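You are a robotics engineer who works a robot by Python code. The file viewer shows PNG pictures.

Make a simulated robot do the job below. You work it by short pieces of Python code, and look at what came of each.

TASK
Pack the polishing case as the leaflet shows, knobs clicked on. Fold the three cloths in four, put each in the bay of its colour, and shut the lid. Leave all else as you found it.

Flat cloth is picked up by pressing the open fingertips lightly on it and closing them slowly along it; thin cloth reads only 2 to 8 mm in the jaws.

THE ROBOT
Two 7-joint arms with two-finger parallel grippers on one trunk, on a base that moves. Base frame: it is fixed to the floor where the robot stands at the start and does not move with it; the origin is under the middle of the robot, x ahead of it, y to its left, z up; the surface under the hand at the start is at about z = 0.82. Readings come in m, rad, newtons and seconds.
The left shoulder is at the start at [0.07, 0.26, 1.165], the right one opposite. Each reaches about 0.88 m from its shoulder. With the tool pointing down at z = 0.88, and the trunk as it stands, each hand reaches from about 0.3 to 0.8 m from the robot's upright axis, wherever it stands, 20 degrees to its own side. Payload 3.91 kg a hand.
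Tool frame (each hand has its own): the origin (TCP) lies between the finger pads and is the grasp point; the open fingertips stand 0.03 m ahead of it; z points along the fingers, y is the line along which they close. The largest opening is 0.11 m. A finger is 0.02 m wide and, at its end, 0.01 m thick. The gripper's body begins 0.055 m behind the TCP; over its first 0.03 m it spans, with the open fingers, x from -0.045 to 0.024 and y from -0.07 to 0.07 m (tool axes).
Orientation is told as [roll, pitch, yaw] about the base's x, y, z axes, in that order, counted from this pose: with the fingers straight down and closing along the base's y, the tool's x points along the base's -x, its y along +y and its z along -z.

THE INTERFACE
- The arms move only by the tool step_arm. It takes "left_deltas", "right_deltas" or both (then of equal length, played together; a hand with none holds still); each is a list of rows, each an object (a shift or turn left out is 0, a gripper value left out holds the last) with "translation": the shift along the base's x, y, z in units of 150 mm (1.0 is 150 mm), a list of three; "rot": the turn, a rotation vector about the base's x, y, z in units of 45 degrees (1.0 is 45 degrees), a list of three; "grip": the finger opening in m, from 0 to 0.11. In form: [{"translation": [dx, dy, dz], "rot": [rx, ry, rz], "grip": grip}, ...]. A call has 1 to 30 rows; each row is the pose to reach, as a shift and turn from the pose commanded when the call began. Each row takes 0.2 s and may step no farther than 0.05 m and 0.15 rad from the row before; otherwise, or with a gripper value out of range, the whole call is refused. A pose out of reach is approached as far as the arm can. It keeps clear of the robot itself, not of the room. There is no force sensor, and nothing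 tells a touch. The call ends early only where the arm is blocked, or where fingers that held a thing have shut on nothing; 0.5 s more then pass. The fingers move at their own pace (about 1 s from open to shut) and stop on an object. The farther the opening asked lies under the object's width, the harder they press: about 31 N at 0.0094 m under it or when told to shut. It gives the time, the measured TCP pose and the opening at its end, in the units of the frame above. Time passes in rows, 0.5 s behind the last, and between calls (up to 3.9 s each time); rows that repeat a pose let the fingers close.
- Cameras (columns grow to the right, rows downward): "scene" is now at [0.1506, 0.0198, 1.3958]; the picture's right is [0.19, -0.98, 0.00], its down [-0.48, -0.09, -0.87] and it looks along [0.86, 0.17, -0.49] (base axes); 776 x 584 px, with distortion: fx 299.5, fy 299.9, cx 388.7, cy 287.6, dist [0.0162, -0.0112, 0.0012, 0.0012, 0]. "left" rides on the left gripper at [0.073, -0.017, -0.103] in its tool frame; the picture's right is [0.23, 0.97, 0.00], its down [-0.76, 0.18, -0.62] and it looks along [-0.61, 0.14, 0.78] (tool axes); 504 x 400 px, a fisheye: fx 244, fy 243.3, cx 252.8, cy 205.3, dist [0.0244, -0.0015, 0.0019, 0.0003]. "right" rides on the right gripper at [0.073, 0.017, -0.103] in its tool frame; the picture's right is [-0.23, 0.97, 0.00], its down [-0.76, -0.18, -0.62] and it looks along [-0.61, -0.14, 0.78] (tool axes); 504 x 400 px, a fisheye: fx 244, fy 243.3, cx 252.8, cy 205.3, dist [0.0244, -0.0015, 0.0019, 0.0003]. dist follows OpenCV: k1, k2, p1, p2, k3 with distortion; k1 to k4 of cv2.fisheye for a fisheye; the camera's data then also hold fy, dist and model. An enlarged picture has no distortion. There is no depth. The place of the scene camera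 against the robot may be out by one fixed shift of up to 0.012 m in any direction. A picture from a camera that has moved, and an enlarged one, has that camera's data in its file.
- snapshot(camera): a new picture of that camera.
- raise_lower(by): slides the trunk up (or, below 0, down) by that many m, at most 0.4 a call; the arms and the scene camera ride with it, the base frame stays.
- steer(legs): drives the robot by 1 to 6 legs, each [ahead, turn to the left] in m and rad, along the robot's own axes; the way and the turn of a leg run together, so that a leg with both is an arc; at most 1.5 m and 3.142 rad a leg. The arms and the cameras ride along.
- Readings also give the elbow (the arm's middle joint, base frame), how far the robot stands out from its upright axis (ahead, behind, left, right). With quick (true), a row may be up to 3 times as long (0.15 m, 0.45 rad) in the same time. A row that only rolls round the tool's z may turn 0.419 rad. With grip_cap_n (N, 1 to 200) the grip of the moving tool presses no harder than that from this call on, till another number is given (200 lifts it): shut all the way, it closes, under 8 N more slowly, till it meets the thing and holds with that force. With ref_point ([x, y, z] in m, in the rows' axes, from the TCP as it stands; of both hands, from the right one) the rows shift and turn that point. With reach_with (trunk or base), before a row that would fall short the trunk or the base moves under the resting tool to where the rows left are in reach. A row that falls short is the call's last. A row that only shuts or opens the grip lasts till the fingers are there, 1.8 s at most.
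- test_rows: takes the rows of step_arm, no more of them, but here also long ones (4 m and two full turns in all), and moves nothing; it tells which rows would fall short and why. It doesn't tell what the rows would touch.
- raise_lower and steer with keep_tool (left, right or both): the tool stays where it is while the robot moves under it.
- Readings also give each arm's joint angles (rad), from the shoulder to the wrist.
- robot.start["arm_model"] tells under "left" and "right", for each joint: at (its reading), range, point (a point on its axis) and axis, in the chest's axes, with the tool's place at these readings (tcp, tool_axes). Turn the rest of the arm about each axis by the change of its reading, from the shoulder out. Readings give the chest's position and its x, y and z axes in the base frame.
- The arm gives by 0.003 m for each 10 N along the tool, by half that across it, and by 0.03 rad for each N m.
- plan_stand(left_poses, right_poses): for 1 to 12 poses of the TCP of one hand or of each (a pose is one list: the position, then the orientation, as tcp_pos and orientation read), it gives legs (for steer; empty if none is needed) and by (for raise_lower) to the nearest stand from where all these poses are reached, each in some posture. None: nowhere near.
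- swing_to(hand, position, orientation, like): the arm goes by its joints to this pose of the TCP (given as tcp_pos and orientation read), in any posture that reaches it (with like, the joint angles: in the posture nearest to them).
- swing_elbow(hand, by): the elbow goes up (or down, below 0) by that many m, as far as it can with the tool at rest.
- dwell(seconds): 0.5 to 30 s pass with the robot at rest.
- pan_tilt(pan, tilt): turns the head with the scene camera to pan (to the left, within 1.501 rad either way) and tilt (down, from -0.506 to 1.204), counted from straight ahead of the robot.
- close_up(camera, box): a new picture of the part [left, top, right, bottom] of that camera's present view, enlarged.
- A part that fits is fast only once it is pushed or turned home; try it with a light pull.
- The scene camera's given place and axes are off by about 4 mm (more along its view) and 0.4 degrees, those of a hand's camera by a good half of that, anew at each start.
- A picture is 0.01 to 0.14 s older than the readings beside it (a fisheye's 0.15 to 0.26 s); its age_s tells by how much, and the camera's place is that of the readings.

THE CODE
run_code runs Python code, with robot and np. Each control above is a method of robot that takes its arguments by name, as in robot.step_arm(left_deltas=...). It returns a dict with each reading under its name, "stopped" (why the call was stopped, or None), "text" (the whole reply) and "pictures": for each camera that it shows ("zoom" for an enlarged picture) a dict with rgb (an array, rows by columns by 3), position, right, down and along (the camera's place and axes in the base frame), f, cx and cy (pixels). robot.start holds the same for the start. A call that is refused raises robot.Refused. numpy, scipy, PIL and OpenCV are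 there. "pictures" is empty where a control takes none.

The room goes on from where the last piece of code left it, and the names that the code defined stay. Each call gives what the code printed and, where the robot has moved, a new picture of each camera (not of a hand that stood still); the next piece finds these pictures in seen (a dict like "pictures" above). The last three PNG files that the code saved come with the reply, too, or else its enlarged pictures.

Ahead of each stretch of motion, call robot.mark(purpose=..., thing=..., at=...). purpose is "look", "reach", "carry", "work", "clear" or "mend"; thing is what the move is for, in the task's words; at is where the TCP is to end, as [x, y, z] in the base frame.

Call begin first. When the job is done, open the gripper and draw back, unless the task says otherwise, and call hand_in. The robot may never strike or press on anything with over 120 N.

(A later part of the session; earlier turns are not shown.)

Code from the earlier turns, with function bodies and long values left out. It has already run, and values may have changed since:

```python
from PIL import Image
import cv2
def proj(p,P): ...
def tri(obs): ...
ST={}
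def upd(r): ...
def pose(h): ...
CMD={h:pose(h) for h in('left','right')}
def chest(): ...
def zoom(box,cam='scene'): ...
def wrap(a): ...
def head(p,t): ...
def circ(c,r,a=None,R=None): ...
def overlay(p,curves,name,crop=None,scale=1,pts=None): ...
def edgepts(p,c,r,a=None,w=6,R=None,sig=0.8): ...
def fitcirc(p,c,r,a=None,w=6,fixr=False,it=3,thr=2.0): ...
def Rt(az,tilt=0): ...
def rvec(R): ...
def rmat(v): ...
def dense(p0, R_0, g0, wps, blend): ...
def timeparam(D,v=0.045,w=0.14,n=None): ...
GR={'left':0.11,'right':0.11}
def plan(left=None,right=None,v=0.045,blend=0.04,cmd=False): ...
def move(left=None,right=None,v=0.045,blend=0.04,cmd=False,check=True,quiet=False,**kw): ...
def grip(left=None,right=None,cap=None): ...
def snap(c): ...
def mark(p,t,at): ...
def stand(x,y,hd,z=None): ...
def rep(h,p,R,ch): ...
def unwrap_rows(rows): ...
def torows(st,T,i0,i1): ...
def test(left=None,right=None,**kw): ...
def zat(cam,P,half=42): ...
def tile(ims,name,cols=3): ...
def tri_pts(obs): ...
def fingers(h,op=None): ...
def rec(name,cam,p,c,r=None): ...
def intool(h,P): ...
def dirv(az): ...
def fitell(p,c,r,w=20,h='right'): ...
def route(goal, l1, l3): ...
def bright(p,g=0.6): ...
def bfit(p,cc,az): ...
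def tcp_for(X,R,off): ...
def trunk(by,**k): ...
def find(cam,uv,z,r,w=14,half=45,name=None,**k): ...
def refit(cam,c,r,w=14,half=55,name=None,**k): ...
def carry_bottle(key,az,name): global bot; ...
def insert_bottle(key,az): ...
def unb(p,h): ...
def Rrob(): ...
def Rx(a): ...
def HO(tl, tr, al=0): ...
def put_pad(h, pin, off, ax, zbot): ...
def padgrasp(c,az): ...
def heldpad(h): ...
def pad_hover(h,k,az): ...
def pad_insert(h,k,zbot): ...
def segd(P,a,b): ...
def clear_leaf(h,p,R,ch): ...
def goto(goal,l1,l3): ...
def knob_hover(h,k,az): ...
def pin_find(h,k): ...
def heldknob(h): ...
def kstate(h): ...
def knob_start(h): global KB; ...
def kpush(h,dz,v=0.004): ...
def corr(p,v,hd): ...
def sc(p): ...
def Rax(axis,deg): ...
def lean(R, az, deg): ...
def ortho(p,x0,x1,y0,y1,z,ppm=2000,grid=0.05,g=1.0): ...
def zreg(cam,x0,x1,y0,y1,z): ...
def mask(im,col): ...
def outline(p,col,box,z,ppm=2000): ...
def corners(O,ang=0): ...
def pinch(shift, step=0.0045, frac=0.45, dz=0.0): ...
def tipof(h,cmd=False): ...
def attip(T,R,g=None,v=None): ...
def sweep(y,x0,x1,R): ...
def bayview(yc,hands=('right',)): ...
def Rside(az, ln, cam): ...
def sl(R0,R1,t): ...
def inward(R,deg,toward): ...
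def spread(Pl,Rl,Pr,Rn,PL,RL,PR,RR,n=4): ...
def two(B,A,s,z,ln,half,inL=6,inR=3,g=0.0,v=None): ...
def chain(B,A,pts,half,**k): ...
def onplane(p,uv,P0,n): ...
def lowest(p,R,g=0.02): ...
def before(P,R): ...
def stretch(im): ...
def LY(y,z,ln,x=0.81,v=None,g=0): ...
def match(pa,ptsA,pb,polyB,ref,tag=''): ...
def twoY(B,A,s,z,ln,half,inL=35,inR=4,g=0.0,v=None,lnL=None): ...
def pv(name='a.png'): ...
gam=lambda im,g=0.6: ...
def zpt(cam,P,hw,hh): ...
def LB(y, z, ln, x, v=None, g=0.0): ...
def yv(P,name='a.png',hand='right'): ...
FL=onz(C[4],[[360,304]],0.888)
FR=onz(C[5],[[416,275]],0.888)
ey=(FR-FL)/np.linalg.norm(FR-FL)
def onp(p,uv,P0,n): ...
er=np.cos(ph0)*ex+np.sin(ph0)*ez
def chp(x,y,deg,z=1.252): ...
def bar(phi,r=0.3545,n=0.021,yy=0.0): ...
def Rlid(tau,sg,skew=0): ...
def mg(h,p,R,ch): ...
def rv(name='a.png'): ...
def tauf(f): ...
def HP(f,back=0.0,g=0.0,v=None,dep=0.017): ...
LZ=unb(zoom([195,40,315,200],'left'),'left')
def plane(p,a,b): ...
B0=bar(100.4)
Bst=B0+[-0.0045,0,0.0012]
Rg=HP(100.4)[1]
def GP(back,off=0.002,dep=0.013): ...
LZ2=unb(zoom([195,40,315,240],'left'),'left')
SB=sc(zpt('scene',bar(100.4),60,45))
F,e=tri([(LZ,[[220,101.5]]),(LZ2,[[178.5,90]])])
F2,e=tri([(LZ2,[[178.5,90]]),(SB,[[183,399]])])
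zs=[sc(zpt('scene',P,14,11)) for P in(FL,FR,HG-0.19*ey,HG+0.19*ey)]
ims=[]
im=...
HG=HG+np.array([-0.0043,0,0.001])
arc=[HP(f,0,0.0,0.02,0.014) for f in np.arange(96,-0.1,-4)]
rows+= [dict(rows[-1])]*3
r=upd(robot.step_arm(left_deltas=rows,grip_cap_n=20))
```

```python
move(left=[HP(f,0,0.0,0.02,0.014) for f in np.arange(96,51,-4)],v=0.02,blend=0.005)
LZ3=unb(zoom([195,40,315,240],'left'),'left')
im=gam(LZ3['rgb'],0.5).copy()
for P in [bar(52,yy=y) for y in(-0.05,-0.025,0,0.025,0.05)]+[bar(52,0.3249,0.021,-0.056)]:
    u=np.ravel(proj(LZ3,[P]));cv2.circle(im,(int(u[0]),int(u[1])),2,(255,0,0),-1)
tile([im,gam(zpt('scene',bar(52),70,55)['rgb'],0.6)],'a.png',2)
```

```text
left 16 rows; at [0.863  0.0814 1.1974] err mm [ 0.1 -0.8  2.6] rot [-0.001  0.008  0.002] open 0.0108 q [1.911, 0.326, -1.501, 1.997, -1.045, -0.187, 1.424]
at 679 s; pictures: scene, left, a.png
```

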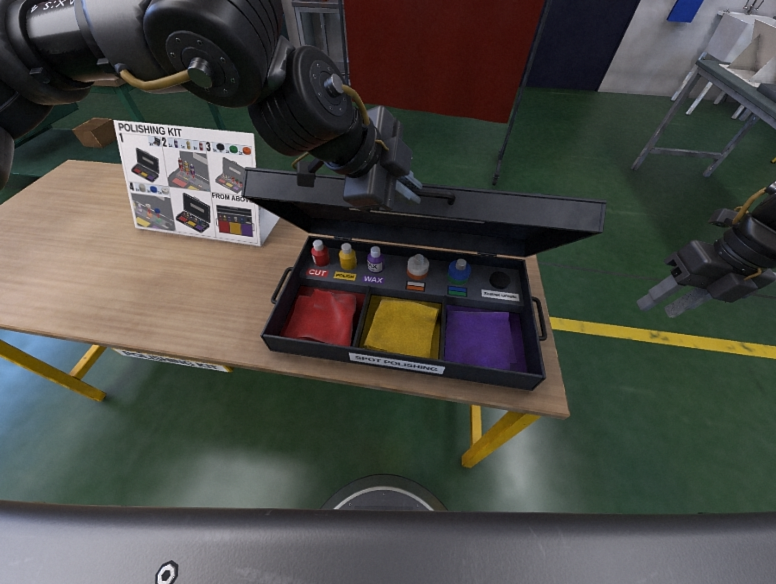

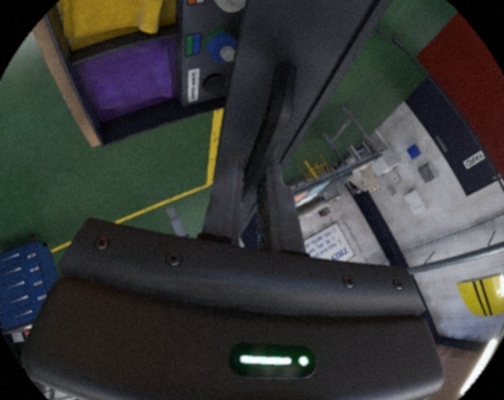

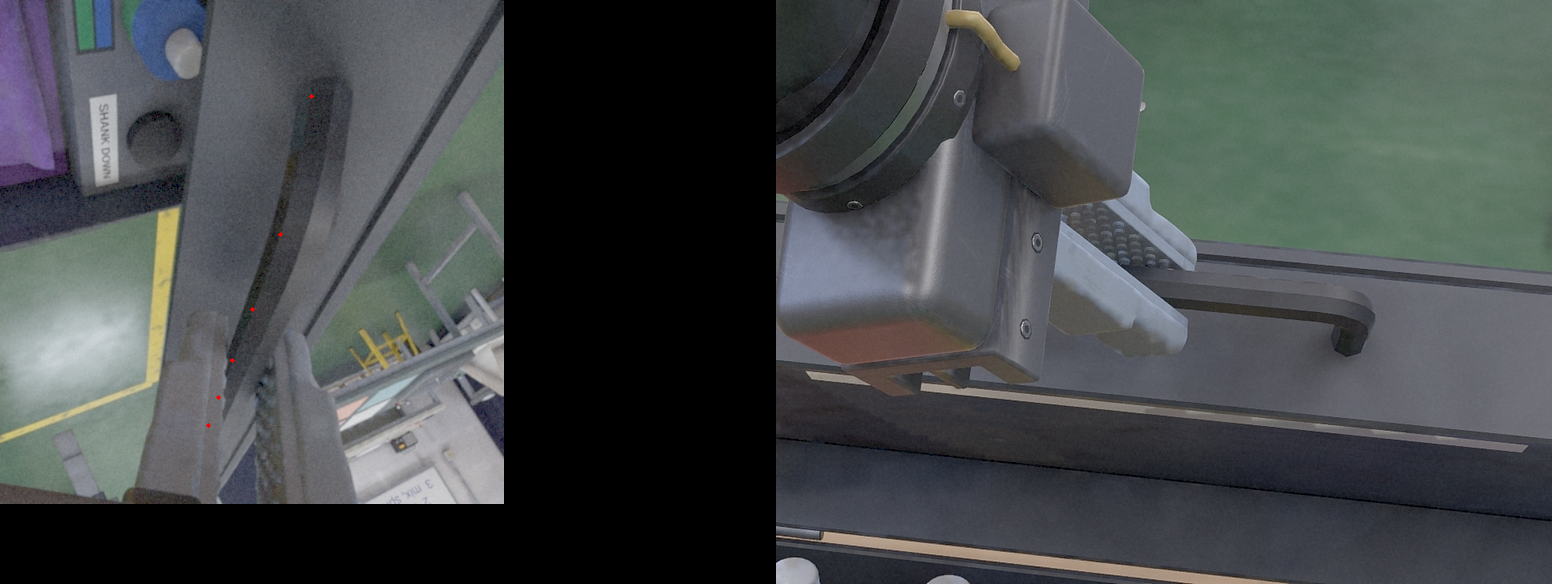

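```python
move(left=[HP(f,0,0.0,0.02 if f>15 else 0.012,0.014) for f in np.arange(48,3.9,-4)],v=0.02,blend=0.005)
LZ3=unb(zoom([195,40,315,240],'left'),'left')
im=gam(LZ3['rgb'],0.5).copy()
for P in [bar(4,yy=y) for y in(-0.05,-0.025,0,0.025,0.05)]+[bar(4,0.3249,0.021,-0.056)]:
    u=np.ravel(proj(LZ3,[P]));cv2.circle(im,(int(u[0]),int(u[1])),2,(255,0,0),-1)
tile([im,gam(zpt('scene',bar(4)+[0,0.12,0],110,70)['rgb'],0.6)],'a.png',2)
```

```text
left 19 rows; at [1.0132 0.0773 0.9472] err mm [ 0.4 -1.4 -1.3] rot [-0.004 -0.007  0.003] open 0.0108 q [1.377, 0.248, -1.778, 2.368, -1.052, -0.944, 1.548]
at 683 s; pictures: scene, left, a.png
```

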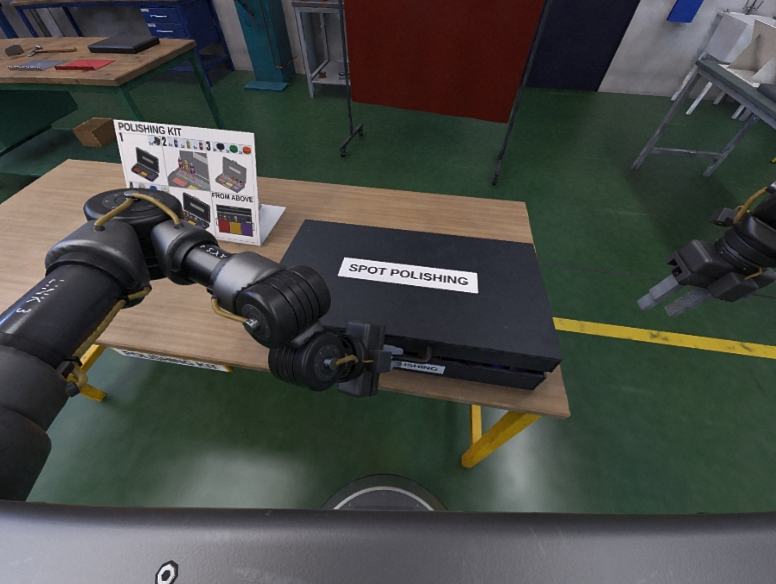

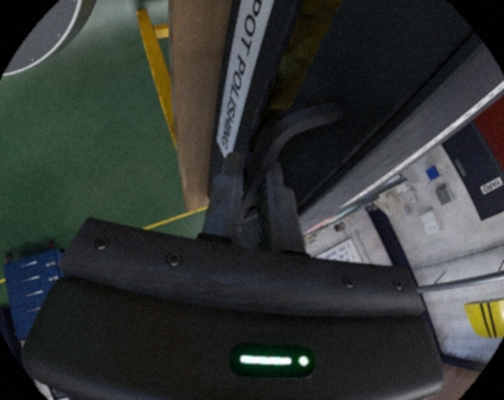

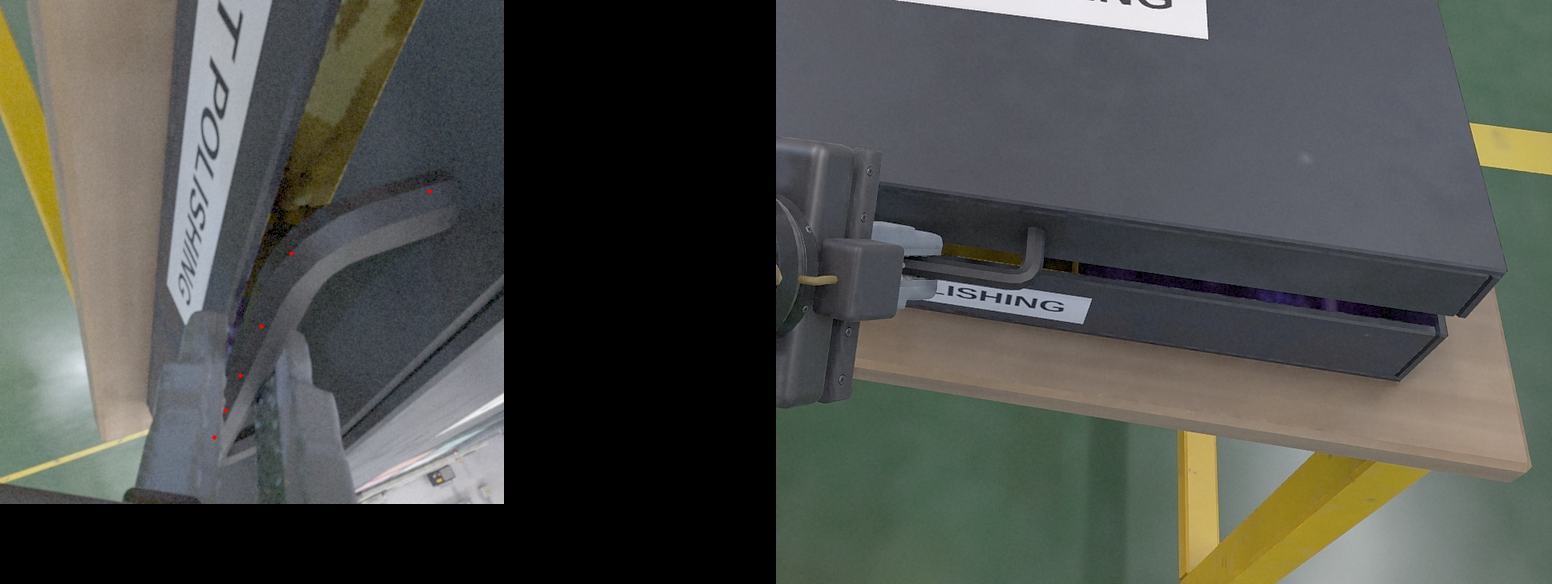

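```python
move(left=[HP(2,0,0.0,0.006,0.014),HP(-0.4,0,0.0,0.004,0.014)],v=0.006,blend=0.002)
tile([gam(zoom([170,20,350,220],'left')['rgb'],0.5),gam(zpt('scene',bar(0)+[0,0.2,0],75,50)['rgb'],0.55)],'a.png',2)
```

```text
left 7 rows; at [1.0157 0.0772 0.9242] err mm [ 0.3 -1.4  2.9] rot [0.    0.007 0.001] open 0.0109 q [1.248, 0.297, -1.752, 2.332, -0.967, -1.016, 1.335]
at 685 s; pictures: scene, left, a.png
```

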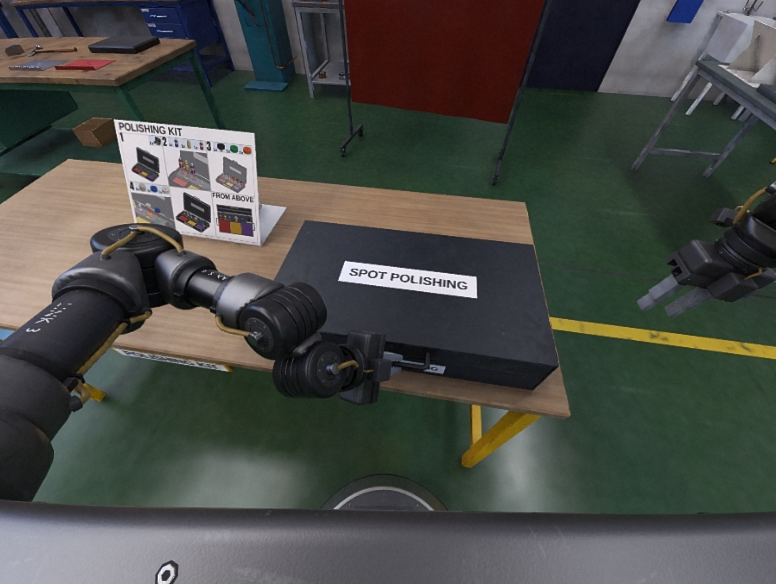

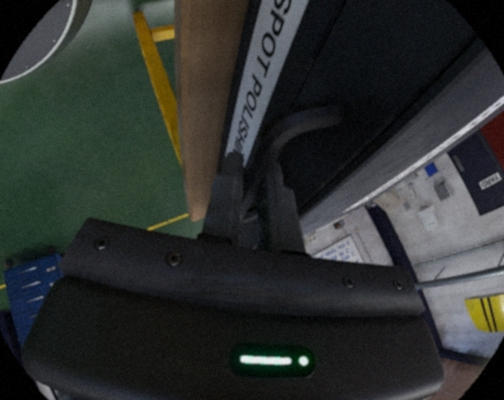

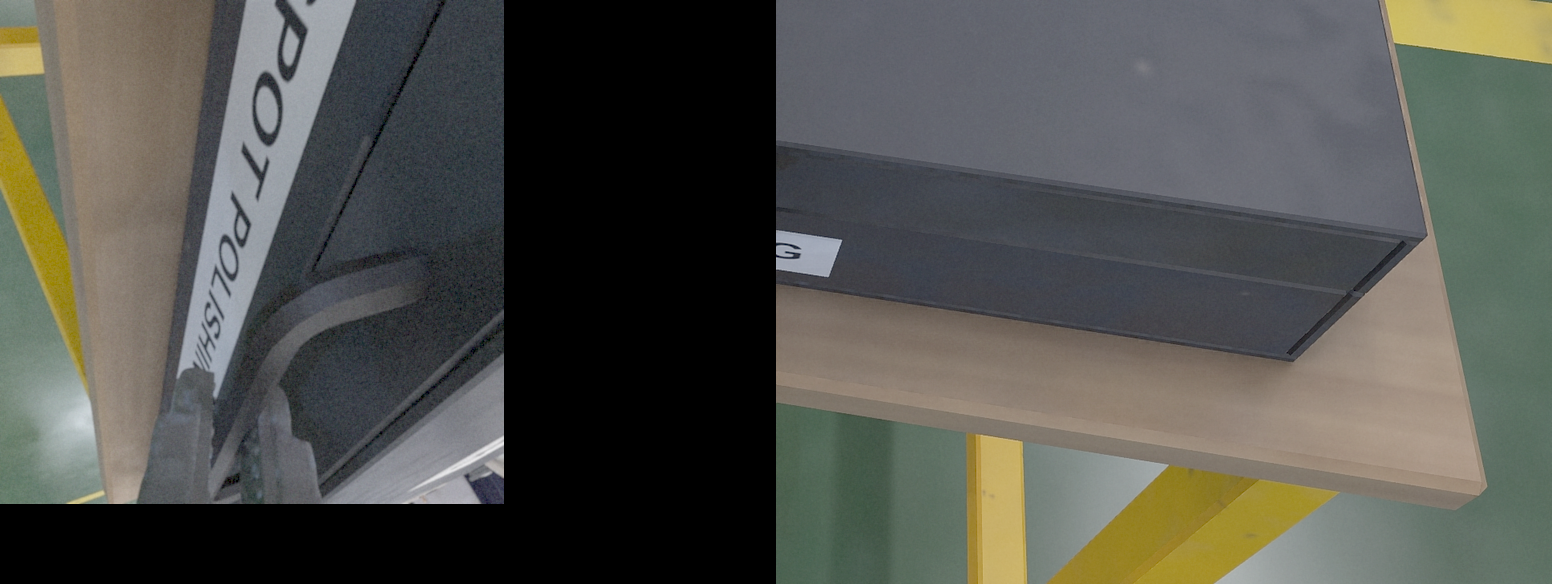

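```python
P0,Rq=CMD['left'];P1=P0+[0,0,0.0025]
end=(np.array([0.99,-0.17,1.09]),sl(Rq,Rt(200),0.6),0.06,0.035)
pl=[(P1-0.028*Rq[:,2],Rq,0.02,0.012),(P1-0.04*Rq[:,2]+[-0.005,-0.02,0.035],sl(Rq,Rt(200),0.1),0.03,0.03),end]
ch=chest()
for P in pl: print(rep('left',P[0],P[1],ch))
print(test(left=pl,blend=0.01))
mark('clear','lid',list(end[0]))
move(left=[(P1,Rq,0.02,0.004)],v=0.004,quiet=True,grip_cap_n=200)
grip(left=0.02)
move(left=pl,v=0.035,blend=0.01)
tile([gam(zpt('scene',[0.98,0.09,0.89],165,110)['rgb'],0.55),gam(zpt('right',[0.85,0.38,0.88],100,100)['rgb'],0.55)],'a.png',2)
```

```text
(array([ 1.45,  0.25, -1.93,  2.42, -0.9 , -1.02,  1.53]), 0.09, 'elbow', array([ 0.98, -0.26,  1.2 ]), 'wrist', array([ 1.11, -0.03,  1.08]))
('none', array([ 0.36,  0.03, -0.26]))
(array([ 2.08,  0.86, -1.91,  2.32, -1.08,  0.22,  0.57]), 0.19, 'elbow', array([ 1.14, -0.45,  1.37]), 'wrist', array([ 1.01, -0.22,  1.27]))
(12, 'every row is in reach')
left opening 0.0198 None
left 13 rows; at [ 0.9898 -0.1704  1.0902] err mm [-0.2 -0.4  0.2] rot [-0.     0.001  0.003] open 0.0608 q [2.251, 0.808, -2.173, 2.328, -0.89, 0.216, 0.571]
at 690 s; pictures: scene, left, a.png
```

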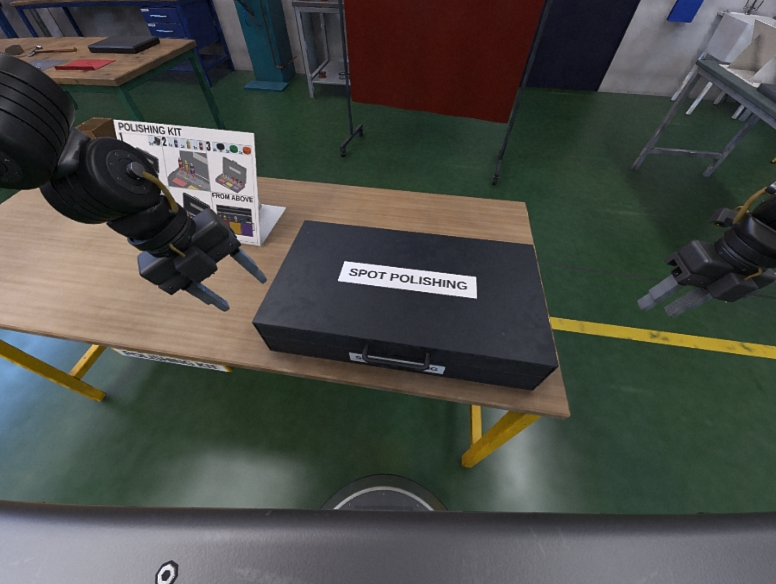

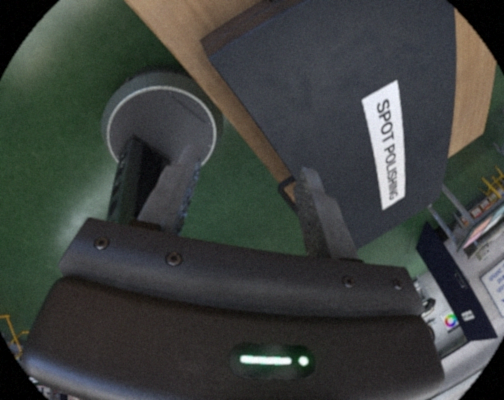

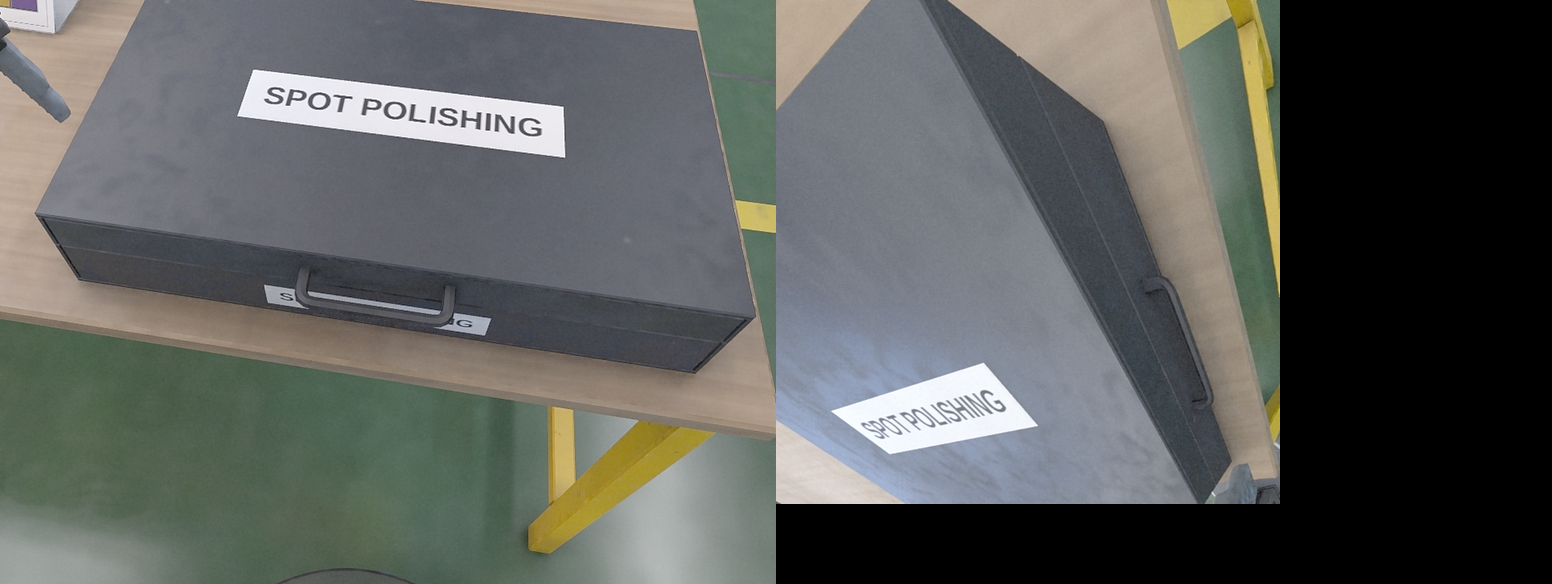

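```python
mark('look','floor where the drive leg was cut short',list(pose('left')[0]))
head(1.45,0.6)
p=snap('scene');im=gam(p['rgb'],0.7).copy()
for a in np.linspace(0,2*np.pi,40):
    u=np.ravel(proj(p,[[1.4207+0.28*np.cos(a),-1.0854+0.28*np.sin(a),0.0]]));cv2.circle(im,(int(u[0]),int(u[1])),1,(255,0,0),-1)
for P in([1.897,-0.764,1.435],[1.897,-0.764,0],[1.705,-0.62,0]):
    u=np.ravel(proj(p,[P]));cv2.circle(im,(int(u[0]),int(u[1])),3,(255,255,0),-1)
Image.fromarray(cv2.resize(im,None,fx=1.6,fy=1.6)).save('a.png')
```

```text
at 692 s; pictures: scene, a.png
```

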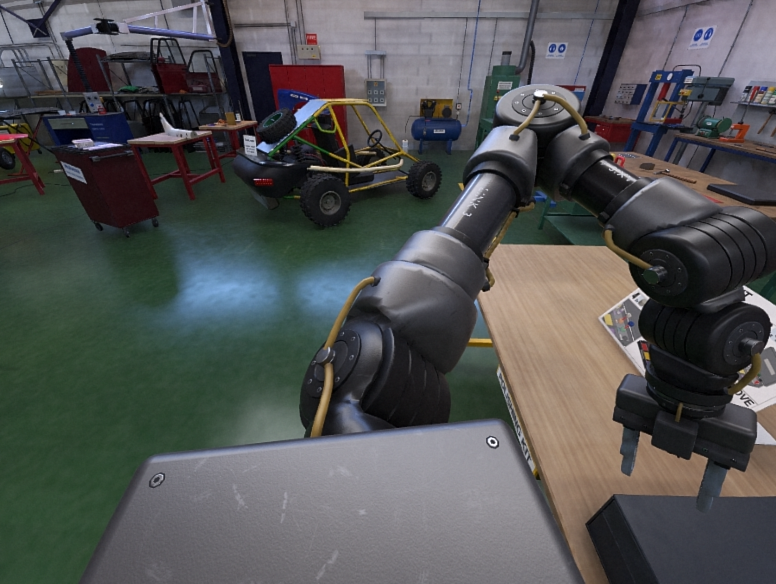

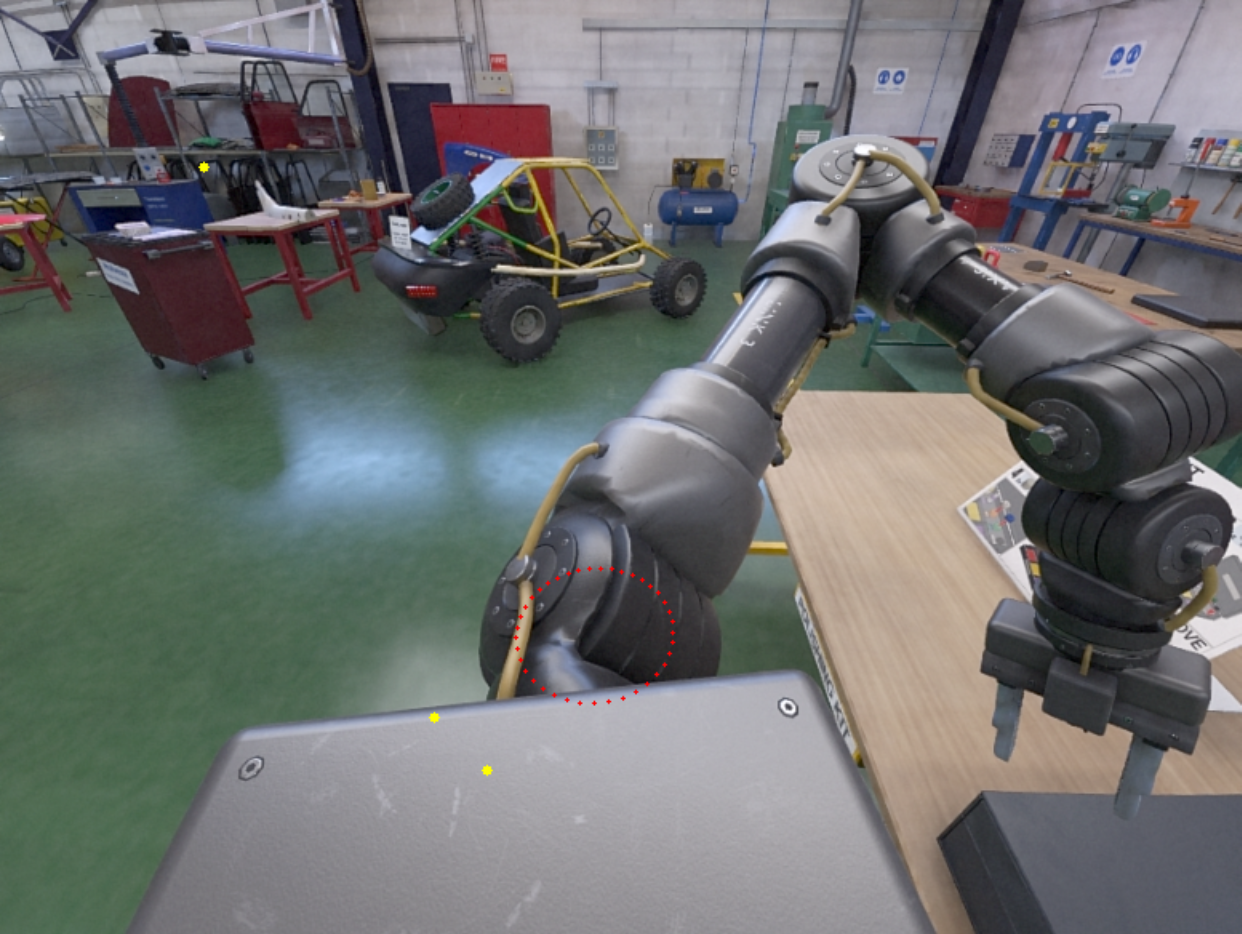

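Request:
hand_in()

```text
Handed in.
```

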